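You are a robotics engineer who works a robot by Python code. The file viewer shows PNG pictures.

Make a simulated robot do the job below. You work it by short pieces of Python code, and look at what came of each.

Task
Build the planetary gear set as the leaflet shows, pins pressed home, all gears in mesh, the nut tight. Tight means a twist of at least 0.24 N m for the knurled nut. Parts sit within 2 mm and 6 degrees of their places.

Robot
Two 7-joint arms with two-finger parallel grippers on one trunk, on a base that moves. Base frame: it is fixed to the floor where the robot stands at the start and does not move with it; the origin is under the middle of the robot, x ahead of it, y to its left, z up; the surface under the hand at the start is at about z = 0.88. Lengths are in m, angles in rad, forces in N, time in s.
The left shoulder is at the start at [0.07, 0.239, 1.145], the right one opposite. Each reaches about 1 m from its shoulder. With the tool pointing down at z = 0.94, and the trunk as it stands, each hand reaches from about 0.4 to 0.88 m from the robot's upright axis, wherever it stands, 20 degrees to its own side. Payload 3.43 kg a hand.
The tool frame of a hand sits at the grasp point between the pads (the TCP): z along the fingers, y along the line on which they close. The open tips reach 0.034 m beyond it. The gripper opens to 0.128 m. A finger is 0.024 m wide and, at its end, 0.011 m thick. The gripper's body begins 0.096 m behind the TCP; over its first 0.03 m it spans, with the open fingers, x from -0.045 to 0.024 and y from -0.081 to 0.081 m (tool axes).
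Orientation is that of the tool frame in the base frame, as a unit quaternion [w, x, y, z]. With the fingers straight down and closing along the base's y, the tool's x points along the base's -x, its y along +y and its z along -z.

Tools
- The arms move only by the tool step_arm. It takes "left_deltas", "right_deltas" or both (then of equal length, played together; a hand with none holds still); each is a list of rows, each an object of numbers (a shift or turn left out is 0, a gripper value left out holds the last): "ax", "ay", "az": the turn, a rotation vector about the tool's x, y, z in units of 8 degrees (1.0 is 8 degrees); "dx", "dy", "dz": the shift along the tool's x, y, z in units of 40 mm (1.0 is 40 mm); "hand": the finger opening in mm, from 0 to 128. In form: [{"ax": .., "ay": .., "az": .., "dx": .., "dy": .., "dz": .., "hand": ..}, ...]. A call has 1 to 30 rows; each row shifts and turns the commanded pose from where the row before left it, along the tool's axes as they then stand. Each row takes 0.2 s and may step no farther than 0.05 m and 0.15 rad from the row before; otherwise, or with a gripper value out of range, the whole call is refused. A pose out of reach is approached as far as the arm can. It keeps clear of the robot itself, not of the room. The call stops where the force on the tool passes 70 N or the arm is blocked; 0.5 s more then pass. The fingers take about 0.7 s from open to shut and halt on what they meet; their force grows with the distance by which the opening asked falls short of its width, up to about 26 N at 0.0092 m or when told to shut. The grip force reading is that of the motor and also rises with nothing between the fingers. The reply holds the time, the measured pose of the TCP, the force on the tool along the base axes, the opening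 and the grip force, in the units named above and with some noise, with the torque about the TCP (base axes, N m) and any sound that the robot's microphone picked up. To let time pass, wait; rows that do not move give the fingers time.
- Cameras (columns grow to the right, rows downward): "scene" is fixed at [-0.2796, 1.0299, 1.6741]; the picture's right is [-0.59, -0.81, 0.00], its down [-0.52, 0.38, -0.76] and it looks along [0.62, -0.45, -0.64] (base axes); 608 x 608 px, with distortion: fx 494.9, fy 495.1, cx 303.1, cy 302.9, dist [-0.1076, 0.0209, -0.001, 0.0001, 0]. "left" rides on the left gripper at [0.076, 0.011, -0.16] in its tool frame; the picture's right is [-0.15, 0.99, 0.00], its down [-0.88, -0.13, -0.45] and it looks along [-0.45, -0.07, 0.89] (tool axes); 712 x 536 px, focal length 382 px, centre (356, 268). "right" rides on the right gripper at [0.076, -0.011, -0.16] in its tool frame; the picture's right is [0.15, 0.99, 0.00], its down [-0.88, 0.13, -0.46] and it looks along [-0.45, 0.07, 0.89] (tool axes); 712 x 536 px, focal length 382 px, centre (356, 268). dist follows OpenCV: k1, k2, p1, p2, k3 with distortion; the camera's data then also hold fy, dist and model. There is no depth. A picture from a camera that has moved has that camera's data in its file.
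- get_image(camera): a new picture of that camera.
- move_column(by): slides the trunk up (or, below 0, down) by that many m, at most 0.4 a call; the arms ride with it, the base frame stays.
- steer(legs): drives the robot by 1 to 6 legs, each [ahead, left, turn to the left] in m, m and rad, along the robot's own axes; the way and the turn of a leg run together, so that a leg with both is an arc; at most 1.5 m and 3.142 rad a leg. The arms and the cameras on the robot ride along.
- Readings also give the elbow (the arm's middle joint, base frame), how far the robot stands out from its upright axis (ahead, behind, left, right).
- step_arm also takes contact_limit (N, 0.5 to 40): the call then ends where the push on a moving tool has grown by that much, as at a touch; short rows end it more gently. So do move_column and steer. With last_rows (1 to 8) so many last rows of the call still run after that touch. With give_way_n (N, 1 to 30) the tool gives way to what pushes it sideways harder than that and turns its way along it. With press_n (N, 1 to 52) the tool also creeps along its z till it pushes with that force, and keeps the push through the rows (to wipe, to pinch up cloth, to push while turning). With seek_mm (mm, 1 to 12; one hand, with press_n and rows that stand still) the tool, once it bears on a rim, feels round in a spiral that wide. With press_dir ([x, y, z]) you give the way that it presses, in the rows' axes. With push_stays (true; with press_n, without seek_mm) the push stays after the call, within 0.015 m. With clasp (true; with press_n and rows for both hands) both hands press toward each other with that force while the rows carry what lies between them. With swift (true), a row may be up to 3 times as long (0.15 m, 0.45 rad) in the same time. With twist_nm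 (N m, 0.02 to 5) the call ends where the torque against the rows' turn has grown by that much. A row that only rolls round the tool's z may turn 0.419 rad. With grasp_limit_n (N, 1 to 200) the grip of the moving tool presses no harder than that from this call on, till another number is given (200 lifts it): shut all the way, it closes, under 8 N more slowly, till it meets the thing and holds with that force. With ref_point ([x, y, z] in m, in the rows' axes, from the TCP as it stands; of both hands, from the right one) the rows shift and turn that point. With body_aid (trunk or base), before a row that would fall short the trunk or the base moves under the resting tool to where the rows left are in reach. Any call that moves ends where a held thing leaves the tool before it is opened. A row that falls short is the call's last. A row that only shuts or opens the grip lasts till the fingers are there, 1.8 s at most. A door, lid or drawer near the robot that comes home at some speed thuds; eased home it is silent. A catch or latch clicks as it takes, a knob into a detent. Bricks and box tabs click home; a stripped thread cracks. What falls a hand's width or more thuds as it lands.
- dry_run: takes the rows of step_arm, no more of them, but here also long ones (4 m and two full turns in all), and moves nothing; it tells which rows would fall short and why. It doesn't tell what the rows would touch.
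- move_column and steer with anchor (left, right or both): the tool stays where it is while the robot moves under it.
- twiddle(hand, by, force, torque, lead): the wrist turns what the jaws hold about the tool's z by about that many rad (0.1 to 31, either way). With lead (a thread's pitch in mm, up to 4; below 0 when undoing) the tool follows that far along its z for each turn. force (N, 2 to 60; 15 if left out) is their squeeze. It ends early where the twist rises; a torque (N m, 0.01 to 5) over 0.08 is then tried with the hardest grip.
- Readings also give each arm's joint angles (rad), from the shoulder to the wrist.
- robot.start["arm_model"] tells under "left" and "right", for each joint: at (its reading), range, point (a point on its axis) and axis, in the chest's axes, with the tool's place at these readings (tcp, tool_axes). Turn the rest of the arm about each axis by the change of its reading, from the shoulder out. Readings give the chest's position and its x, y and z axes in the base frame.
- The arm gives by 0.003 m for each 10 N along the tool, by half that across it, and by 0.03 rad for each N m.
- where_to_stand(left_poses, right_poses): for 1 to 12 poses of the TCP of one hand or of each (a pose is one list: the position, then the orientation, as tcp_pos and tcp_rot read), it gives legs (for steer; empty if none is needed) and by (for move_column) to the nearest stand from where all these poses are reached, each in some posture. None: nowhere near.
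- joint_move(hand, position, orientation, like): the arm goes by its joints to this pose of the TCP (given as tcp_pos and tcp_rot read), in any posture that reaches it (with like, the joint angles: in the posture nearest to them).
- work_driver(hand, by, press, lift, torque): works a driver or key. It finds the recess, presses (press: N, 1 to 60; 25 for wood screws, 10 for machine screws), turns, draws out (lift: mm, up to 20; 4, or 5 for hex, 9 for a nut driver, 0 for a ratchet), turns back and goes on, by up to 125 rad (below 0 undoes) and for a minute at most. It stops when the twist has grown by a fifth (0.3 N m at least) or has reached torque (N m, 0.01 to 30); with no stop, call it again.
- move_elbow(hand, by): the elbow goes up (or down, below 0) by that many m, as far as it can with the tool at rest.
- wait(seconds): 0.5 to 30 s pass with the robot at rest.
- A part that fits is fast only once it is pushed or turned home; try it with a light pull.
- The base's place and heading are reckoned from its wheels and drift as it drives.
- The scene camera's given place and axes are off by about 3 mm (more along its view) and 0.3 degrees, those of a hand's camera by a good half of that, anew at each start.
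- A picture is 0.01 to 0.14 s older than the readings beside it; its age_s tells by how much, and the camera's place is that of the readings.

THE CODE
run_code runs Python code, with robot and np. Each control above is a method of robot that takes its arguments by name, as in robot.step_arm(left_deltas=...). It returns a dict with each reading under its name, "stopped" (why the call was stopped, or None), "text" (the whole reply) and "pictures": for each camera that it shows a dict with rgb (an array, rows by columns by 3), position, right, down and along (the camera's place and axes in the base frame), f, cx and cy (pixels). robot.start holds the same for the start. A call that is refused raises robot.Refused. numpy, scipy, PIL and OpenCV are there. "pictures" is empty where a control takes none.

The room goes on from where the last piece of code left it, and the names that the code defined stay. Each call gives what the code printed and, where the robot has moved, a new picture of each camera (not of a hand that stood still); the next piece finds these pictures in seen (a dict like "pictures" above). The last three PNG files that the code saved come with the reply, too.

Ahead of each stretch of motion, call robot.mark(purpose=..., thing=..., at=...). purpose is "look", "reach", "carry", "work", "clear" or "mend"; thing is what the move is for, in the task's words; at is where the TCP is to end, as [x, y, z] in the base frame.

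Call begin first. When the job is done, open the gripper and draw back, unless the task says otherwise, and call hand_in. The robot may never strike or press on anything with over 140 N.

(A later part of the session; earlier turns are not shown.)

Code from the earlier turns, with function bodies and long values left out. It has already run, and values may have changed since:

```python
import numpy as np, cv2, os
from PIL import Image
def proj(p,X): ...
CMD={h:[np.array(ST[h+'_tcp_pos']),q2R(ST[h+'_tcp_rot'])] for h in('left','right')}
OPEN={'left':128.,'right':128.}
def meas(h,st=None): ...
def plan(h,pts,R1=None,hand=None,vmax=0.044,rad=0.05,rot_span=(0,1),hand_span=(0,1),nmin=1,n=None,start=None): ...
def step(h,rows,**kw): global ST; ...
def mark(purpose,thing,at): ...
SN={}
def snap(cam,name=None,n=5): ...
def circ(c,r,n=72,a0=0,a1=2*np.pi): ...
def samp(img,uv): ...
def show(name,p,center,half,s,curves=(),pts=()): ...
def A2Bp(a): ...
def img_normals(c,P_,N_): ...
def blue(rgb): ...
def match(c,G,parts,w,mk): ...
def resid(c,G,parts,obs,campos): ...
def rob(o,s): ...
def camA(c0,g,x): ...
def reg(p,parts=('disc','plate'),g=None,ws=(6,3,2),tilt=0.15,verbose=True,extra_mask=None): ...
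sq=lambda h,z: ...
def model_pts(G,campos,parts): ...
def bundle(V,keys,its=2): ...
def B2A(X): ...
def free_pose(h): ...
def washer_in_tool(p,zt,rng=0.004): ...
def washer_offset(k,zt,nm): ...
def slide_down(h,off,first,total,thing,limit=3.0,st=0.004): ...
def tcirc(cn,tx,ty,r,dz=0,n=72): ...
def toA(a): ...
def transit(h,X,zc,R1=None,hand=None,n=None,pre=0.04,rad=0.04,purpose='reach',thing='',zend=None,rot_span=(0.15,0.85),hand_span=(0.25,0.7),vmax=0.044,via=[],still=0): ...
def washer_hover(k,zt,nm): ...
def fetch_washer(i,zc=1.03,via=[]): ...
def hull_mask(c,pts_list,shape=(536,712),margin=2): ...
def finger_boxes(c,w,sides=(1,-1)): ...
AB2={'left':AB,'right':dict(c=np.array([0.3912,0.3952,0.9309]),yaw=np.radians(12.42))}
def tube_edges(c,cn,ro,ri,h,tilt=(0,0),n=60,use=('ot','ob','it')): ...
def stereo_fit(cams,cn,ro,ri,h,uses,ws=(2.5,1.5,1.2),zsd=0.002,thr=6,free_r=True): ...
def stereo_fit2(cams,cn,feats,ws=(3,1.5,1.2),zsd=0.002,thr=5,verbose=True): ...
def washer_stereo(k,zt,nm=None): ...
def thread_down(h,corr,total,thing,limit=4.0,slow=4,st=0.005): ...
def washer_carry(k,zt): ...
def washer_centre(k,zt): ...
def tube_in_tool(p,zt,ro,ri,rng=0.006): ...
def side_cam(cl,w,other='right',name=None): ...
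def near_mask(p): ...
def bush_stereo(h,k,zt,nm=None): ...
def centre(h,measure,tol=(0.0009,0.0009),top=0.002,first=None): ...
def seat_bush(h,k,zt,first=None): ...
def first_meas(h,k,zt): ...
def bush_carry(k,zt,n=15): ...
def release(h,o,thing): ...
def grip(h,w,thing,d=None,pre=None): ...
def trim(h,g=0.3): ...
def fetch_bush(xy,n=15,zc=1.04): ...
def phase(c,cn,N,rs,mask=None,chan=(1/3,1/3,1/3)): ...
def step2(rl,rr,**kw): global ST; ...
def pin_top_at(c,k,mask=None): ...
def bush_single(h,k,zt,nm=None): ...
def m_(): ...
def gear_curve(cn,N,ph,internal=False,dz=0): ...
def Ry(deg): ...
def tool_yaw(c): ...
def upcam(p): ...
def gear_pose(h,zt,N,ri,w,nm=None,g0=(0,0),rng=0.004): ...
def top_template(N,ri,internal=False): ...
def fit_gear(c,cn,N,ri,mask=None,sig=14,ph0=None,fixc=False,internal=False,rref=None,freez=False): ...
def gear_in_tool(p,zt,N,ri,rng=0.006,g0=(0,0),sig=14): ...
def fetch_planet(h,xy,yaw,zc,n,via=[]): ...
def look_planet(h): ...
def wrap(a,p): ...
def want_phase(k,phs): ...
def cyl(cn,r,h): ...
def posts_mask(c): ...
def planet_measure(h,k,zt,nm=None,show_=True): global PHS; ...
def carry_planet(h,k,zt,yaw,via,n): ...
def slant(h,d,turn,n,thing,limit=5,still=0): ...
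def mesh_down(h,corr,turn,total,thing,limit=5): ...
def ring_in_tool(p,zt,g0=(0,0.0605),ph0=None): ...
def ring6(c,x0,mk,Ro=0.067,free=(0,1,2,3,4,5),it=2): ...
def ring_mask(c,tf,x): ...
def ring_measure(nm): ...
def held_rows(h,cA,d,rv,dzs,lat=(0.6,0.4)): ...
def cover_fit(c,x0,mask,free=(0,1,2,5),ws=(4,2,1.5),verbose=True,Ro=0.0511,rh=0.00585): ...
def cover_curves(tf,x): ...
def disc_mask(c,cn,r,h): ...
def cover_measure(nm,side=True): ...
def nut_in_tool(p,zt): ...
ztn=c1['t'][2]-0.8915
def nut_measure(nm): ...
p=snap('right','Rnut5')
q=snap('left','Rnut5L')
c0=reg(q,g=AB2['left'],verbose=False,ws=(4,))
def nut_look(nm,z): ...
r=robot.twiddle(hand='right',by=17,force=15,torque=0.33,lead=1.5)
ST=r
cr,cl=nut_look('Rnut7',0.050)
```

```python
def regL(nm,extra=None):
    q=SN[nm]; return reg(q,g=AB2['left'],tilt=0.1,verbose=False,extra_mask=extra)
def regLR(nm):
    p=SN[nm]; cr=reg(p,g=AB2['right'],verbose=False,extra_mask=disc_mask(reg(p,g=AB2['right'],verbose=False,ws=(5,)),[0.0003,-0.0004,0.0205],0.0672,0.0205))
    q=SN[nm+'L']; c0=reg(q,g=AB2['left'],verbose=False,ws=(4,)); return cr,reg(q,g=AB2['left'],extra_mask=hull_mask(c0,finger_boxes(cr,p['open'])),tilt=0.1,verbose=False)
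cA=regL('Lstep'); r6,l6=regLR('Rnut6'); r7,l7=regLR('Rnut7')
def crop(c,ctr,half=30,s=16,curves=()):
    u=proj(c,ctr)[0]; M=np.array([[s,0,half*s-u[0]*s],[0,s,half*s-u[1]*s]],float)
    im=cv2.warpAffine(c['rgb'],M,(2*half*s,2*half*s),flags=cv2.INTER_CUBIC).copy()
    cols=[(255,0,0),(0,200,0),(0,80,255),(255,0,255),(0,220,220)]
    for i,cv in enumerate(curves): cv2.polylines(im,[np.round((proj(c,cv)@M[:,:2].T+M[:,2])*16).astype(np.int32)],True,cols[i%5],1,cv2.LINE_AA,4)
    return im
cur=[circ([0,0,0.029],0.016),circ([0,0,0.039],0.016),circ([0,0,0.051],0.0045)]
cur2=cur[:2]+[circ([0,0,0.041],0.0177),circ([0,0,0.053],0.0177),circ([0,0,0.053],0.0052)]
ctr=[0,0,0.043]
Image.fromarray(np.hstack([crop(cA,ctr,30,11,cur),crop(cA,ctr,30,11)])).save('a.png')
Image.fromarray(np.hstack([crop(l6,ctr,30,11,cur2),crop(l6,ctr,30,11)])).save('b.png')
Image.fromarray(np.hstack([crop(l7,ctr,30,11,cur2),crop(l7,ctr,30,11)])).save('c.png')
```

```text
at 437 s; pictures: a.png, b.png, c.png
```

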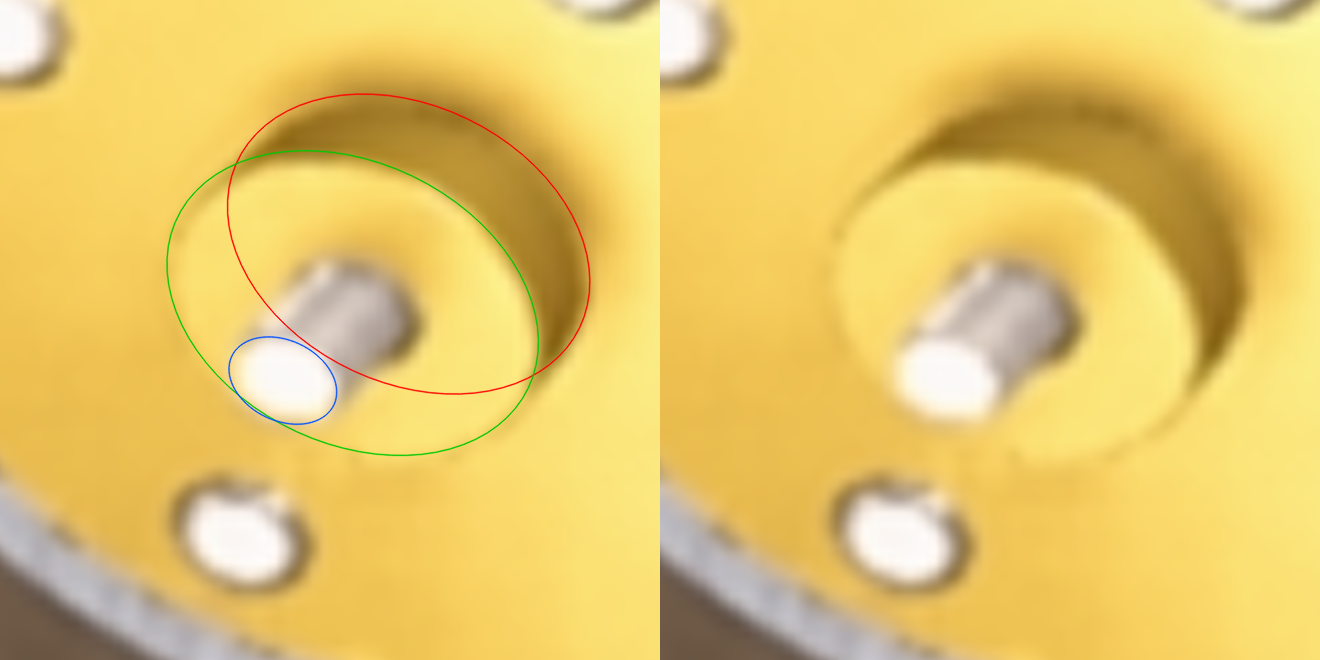

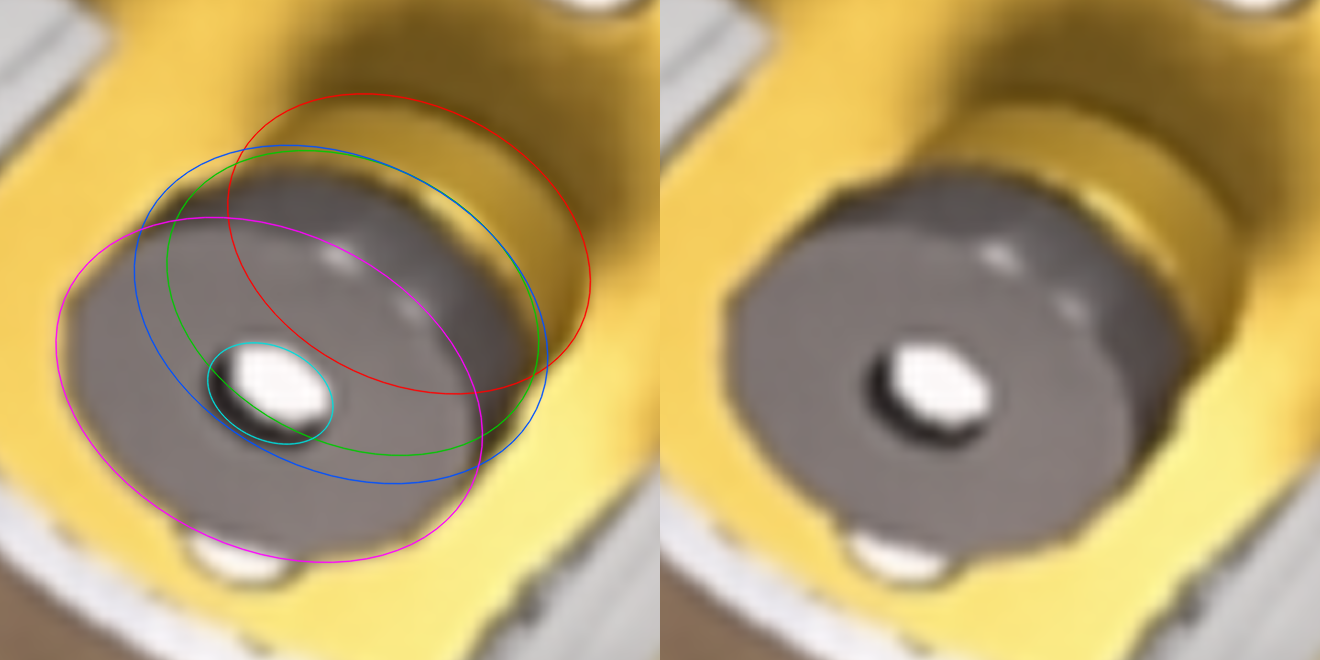

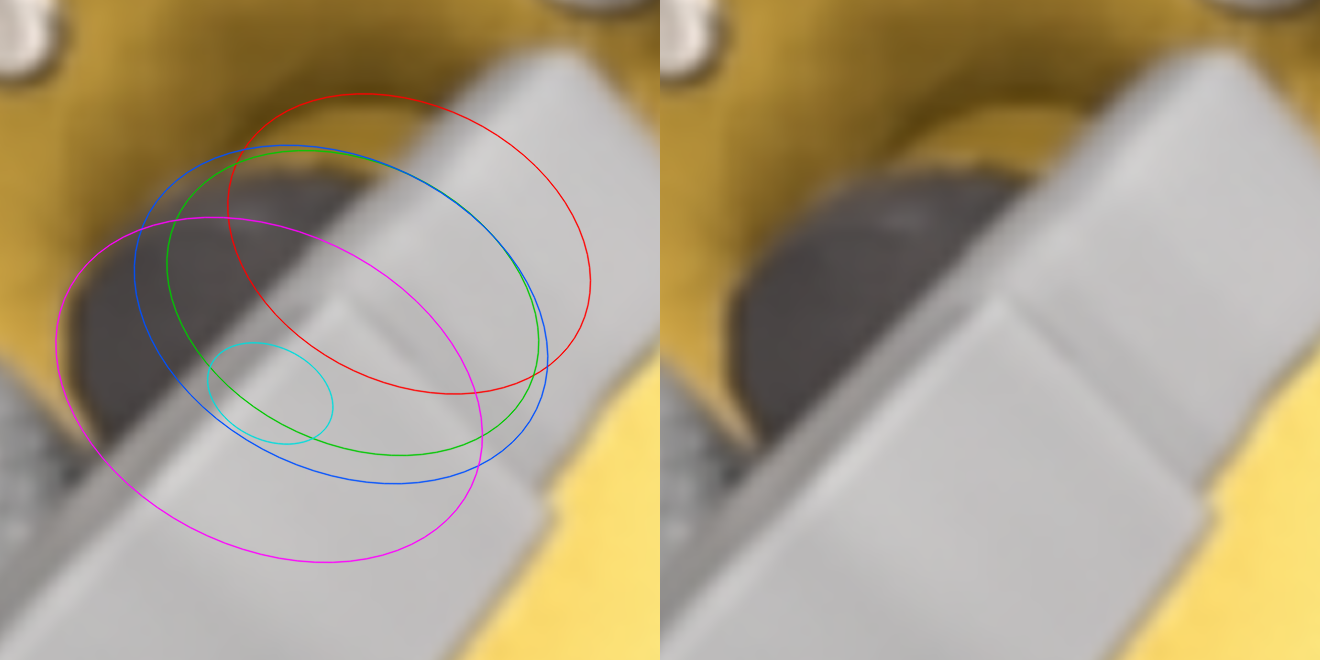

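```python
p=SN['Rnut3']; uc=upcam(p); f,_=nut_in_tool(p,ztn); cn0=f['c']; print(cn0,f['r'])
# profile along the line through the bore centre (up-frame x), on the plane of the nut's top
xs=np.arange(-0.028,0.022,0.0004); P_=cn0+np.stack([xs,0*xs,0*xs],1); v=samp(uc['rgb'].astype(np.float32),proj(uc,P_))
for x_,k in zip(xs,v): 
    if abs(x_)<0.007 or abs(x_)>0.0145: print(round(x_*1e3,1),k.round().astype(int),end=' | ')
cam=uc['position']; print('\ncam',cam, 'slope',(cn0[0]-cam[0])/(cam[2]-cn0[2]))
ims=[crop(uc,cn0,40,8,[circ(cn0,0.0052),circ(cn0-[0,0,0.011],0.0052),circ(cn0-[0,0,0.014],0.0052)]),crop(uc,cn0,40,8)]
Image.fromarray(np.hstack(ims)).save('a.png')
q=SN['Rstep']; show('b.png',q,np.array([590,350]),(100,50),7)
q=SN['Lhr0']; show('c.png',q,np.array([655,180]),(57,150),5)
```

```text
[-0.0001  0.0001 -0.0258] 0.005530741891547577
-28.0 [165 131  47] | -27.6 [163 129  47] | -27.2 [161 127  47] | -26.8 [157 125  46] | -26.4 [152 120  44] | -26.0 [144 113  41] | -25.6 [132 101  34] | -25.2 [114  83  19] | -24.8 [111  81  19] | -24.4 [112  82  20] | -24.0 [113  84  22] | -23.6 [115  86  23] | -23.2 [123  93  27] | -22.8 [139 108  39] | -22.4 [150 118  46] | -22.0 [153 120  46] | -21.6 [153 120  46] | -21.2 [150 118  47] | -20.8 [145 115  52] | -20.4 [134 108  55] | -20.0 [110  87  47] | -19.6 [95 77 46] | -19.2 [87 72 47] | -18.8 [82 68 48] | -18.4 [77 64 47] | -18.0 [71 60 46] | -17.6 [68 59 48] | -17.2 [68 60 53] | -16.8 [70 64 60] | -16.4 [69 64 61] | -16.0 [70 65 63] | -15.6 [70 66 64] | -15.2 [72 67 65] | -14.8 [71 66 64] | -6.8 [50 46 43] | -6.4 [49 45 42] | -6.0 [52 48 45] | -5.6 [76 72 69] | -5.2 [104 100  96] | -4.8 [126 120 116] | -4.4 [126 120 112] | -4.0 [127 118 103] | -3.6 [128 114  91] | -3.2 [125 106  69] | -2.8 [128 104  55] | -2.4 [131 103  45] | -2.0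 [133 103  40] | -1.6 [133 104  42] | -1.2 [132 105  47] | -0.8 [129 105  55] | -0.4 [114  94  58] | 0.0 [86 71 46] | 0.4 [55 46 31] | 0.8 [44 37 28] | 1.2 [41 36 29] | 1.6 [40 36 31] | 2.0 [39 35 30] | 2.4 [38 34 29] | 2.8 [36 33 28] | 3.2 [35 32 27] | 3.6 [35 32 28] | 4.0 [35 32 28] | 4.4 [36 32 28] | 4.8 [36 33 29] | 5.2 [41 37 35] | 5.6 [49 45 43] | 6.0 [56 53 51] | 6.4 [59 55 54] | 6.8 [59 55 54] | 14.8 [68 64 63] | 15.2 [68 64 63] | 15.6 [69 65 64] | 16.0 [70 64 60] | 16.4 [71 62 54] | 16.8 [85 71 51] | 17.2 [114  93  57] | 17.6 [156 128  73] | 18.0 [173 140  69] | 18.4 [182 146  62] | 18.8 [183 145  55] | 19.2 [184 145  53] | 19.6 [184 145  52] | 20.0 [185 146  52] | 20.4 [185 146  53] | 20.8 [186 147  53] | 21.2 [187 147  53] | 21.6 [187 148  53] | 
cam [-0.0765 -0.0125  0.1601] slope 0.4111960857883126
at 437 s; pictures: a.png, b.png, c.png
```

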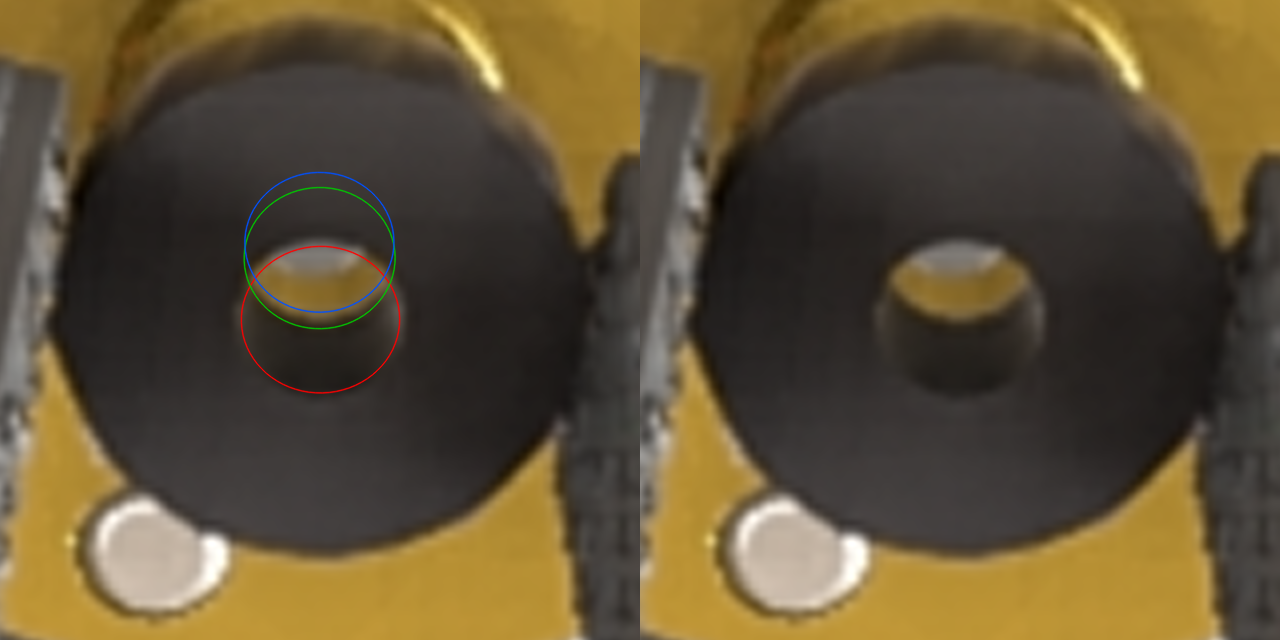

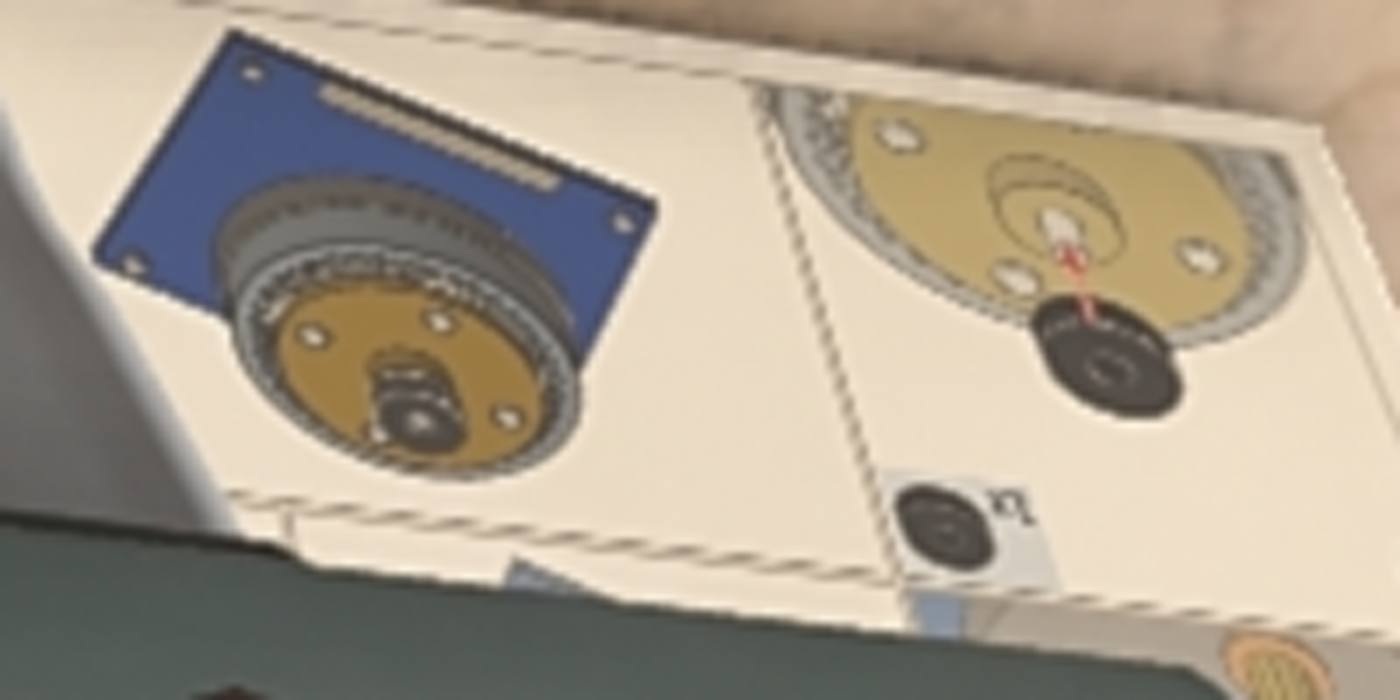

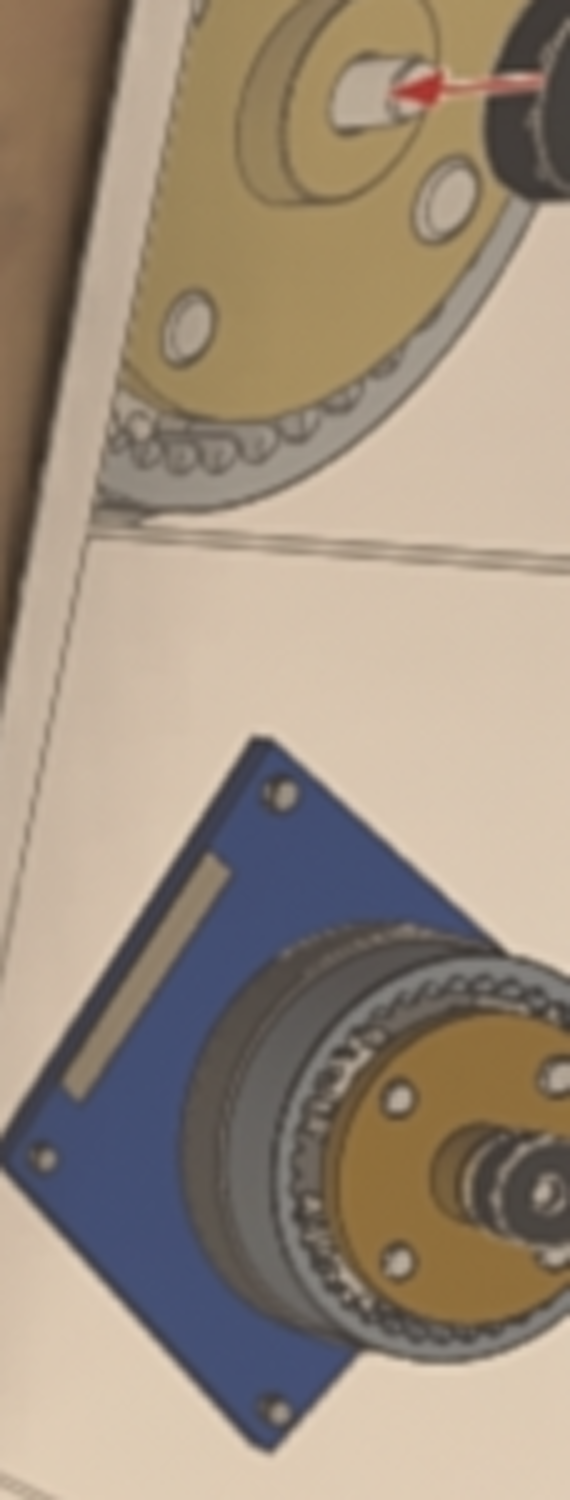

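```python
p=CMD['right'][0].copy(); X=A2Bp([-0.01,-0.17,0.18]); mark('clear','knurled nut',X)
rows,_=plan('right',[[p[0],p[1],1.075],X],rad=0.04,n=10)
print(robot.dry_run(right_deltas=rows)['text'])
step('right',rows)
q=snap('left','Lend',n=8); q['open']=0.044; cl=reg(q,g=AB2['left'],tilt=0.1)
p=snap('right','Rend',n=8); p['open']=0.054; cr=reg(p,g=AB2['right'],tilt=0.1,ws=(8,5,3,2))
cur2=[circ([0,0,0.0298],0.016),circ([0,0,0.0398],0.016),circ([0,0,0.053],0.017),circ([0,0,0.053],0.0052)]
Image.fromarray(np.vstack([np.hstack([crop(c,[0,0,0.043],30,10,cur2),crop(c,[0,0,0.043],30,10)]) for c in (cl,cr)])).save('a.png')
show('b.png',cl,[0,0,0.02],(100,90),5.5); show('c.png',cr,[0,0,0.02],(110,100),5)
```

```text
every row is in reach
t=439.7 right stopped=None pos=[0.416  0.2269 1.1101] err_mm=[-1.33 -0.17 -0.9 ] rot_err_deg=[0. 0. 0.] F=[-0.7, -0.1, -1.0] T=[0.02, 0.02, 0.0] open=0.0543 grip=0.0
   | right joints allow a turn about the tool's z of: [1.745, -5.236]
carrier [391.45 393.7  931.92] yaw 12.43 tilt [ 0.01 -0.02] | tool in A [ 95.93 227.79 195.99] {'disc': (56, 0.12, 0.12), 'plate': (41, -0.12, 0.13)}
carrier [389.54 395.48 929.71] yaw 12.27 tilt [0.01 0.02] | tool in A [ -10.45 -170.54  180.69] {'disc': (47, -0.11, 0.12), 'plate': (58, 0.01, 0.11)}
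at 440 s; pictures: scene, right, a.png, b.png, c.png
```

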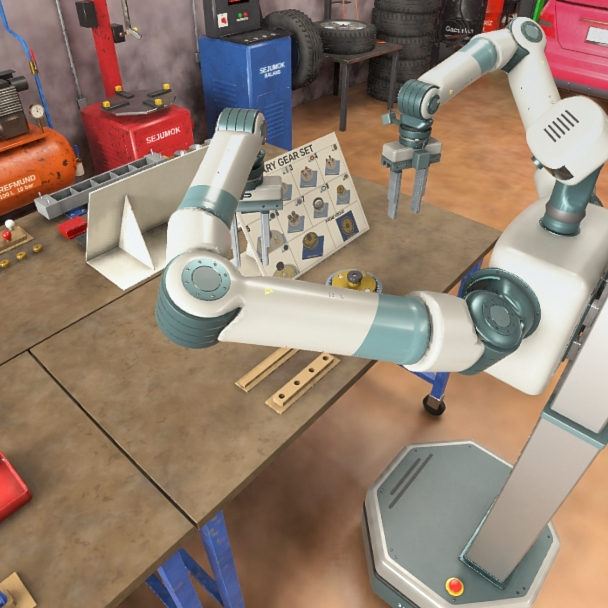

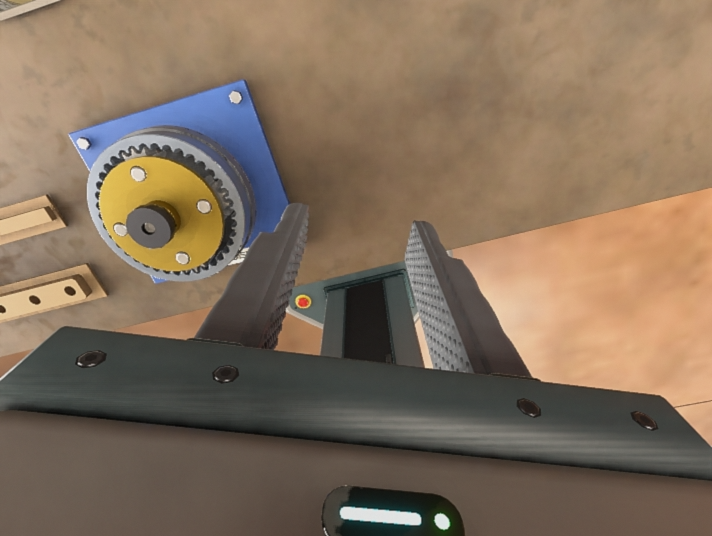

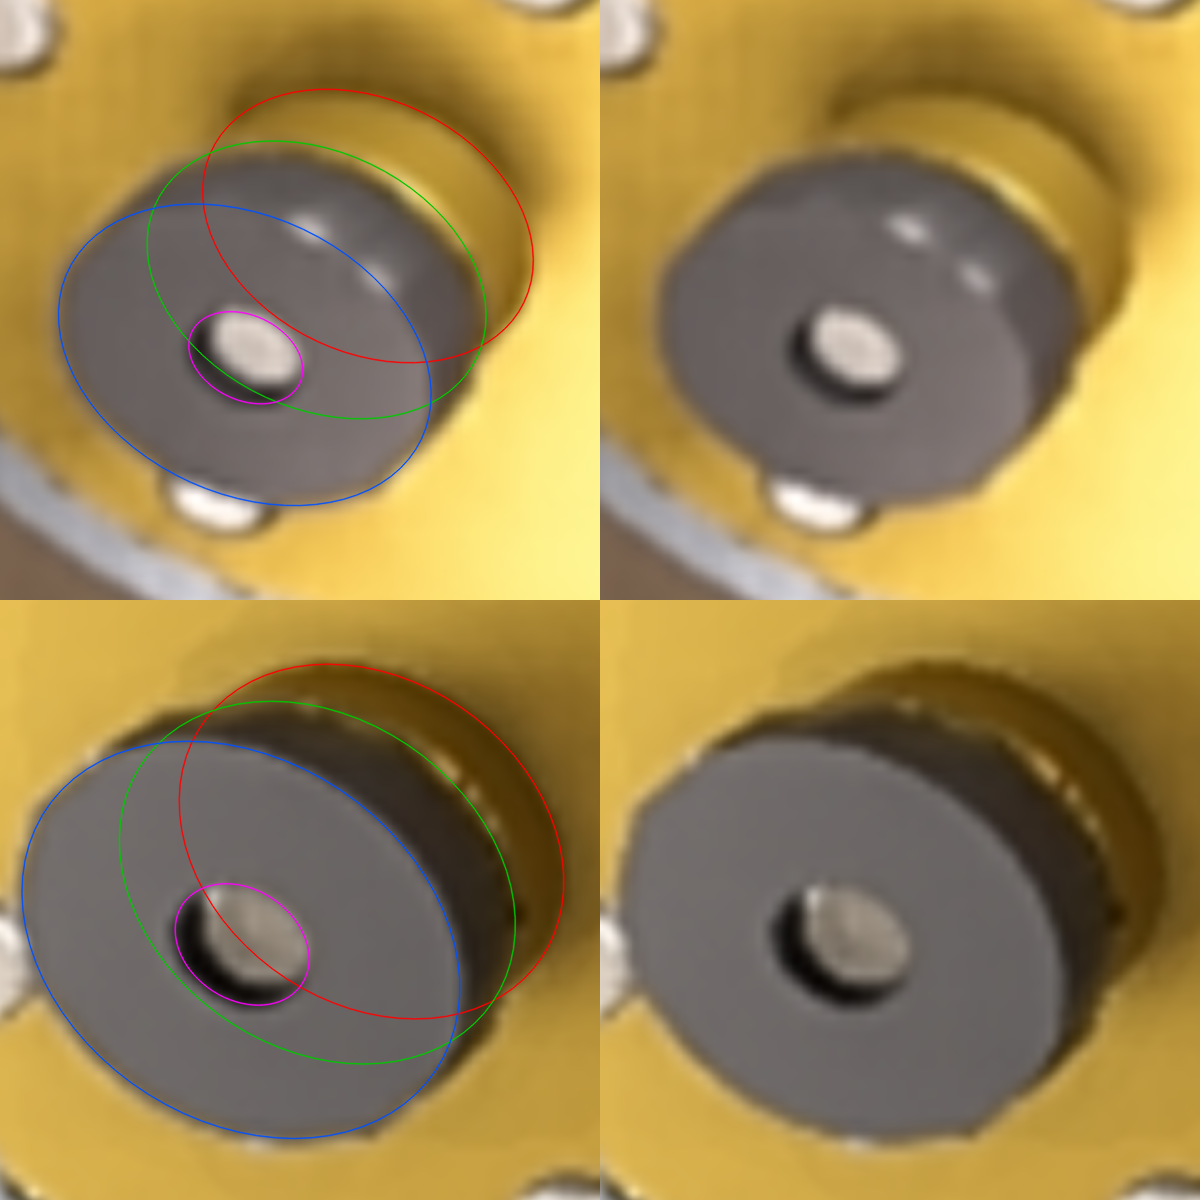

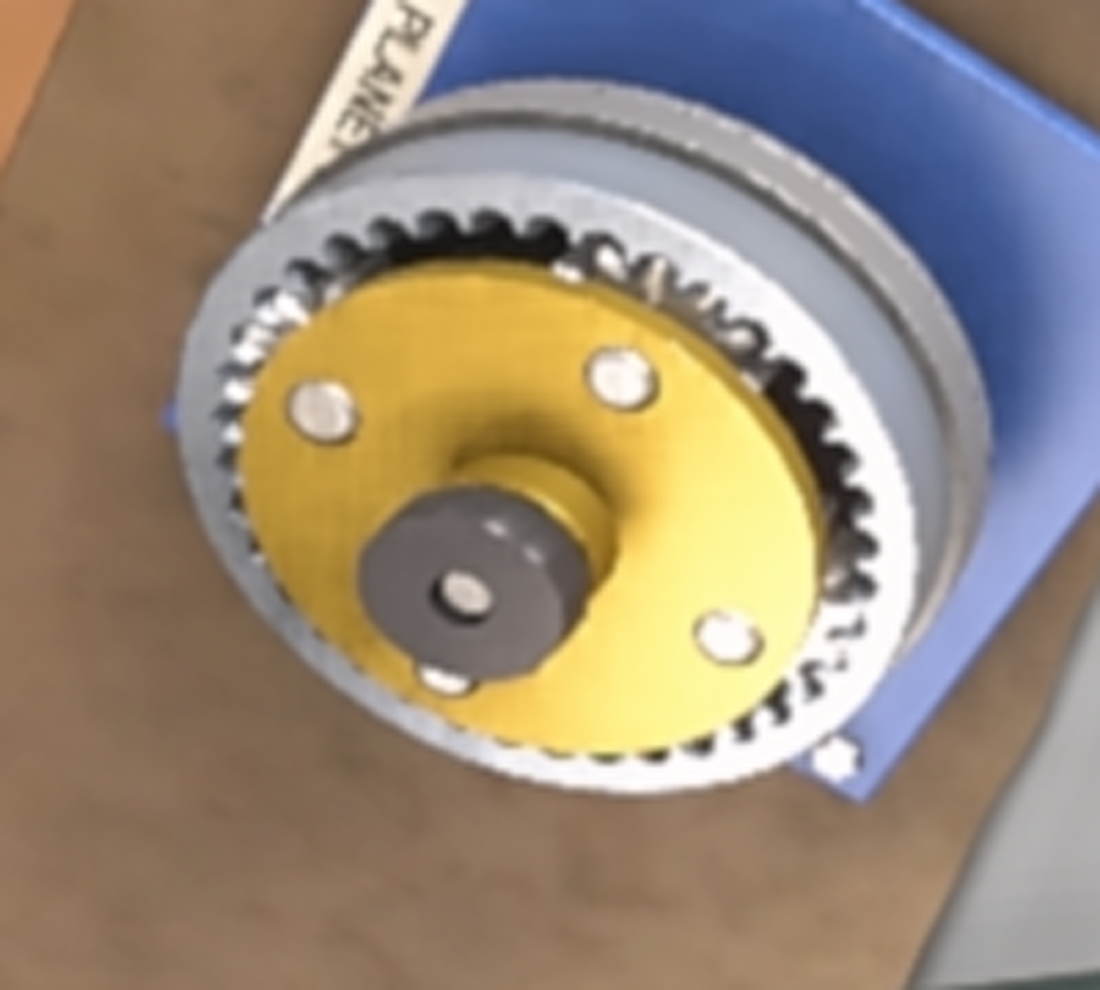

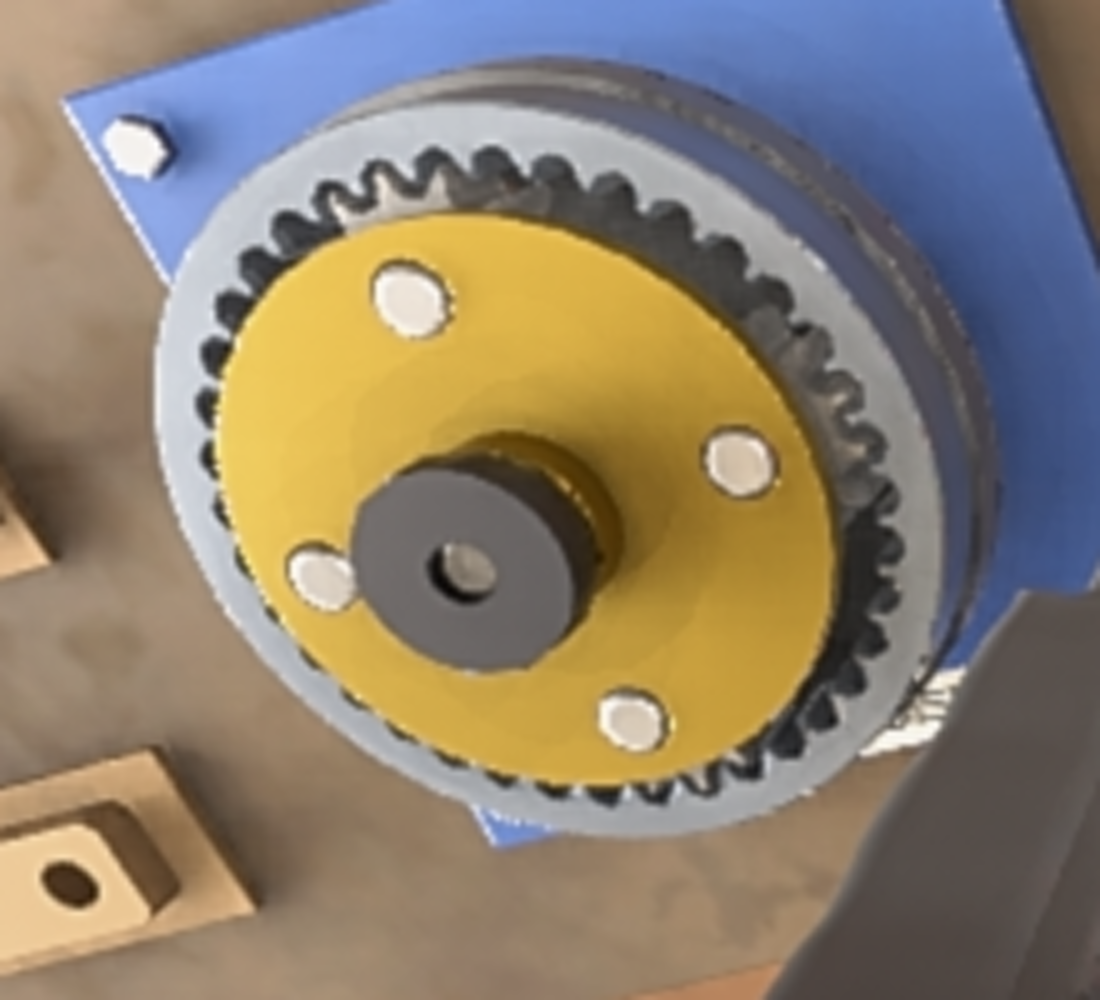

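Request:
hand_in()

```text
Handed in.
```

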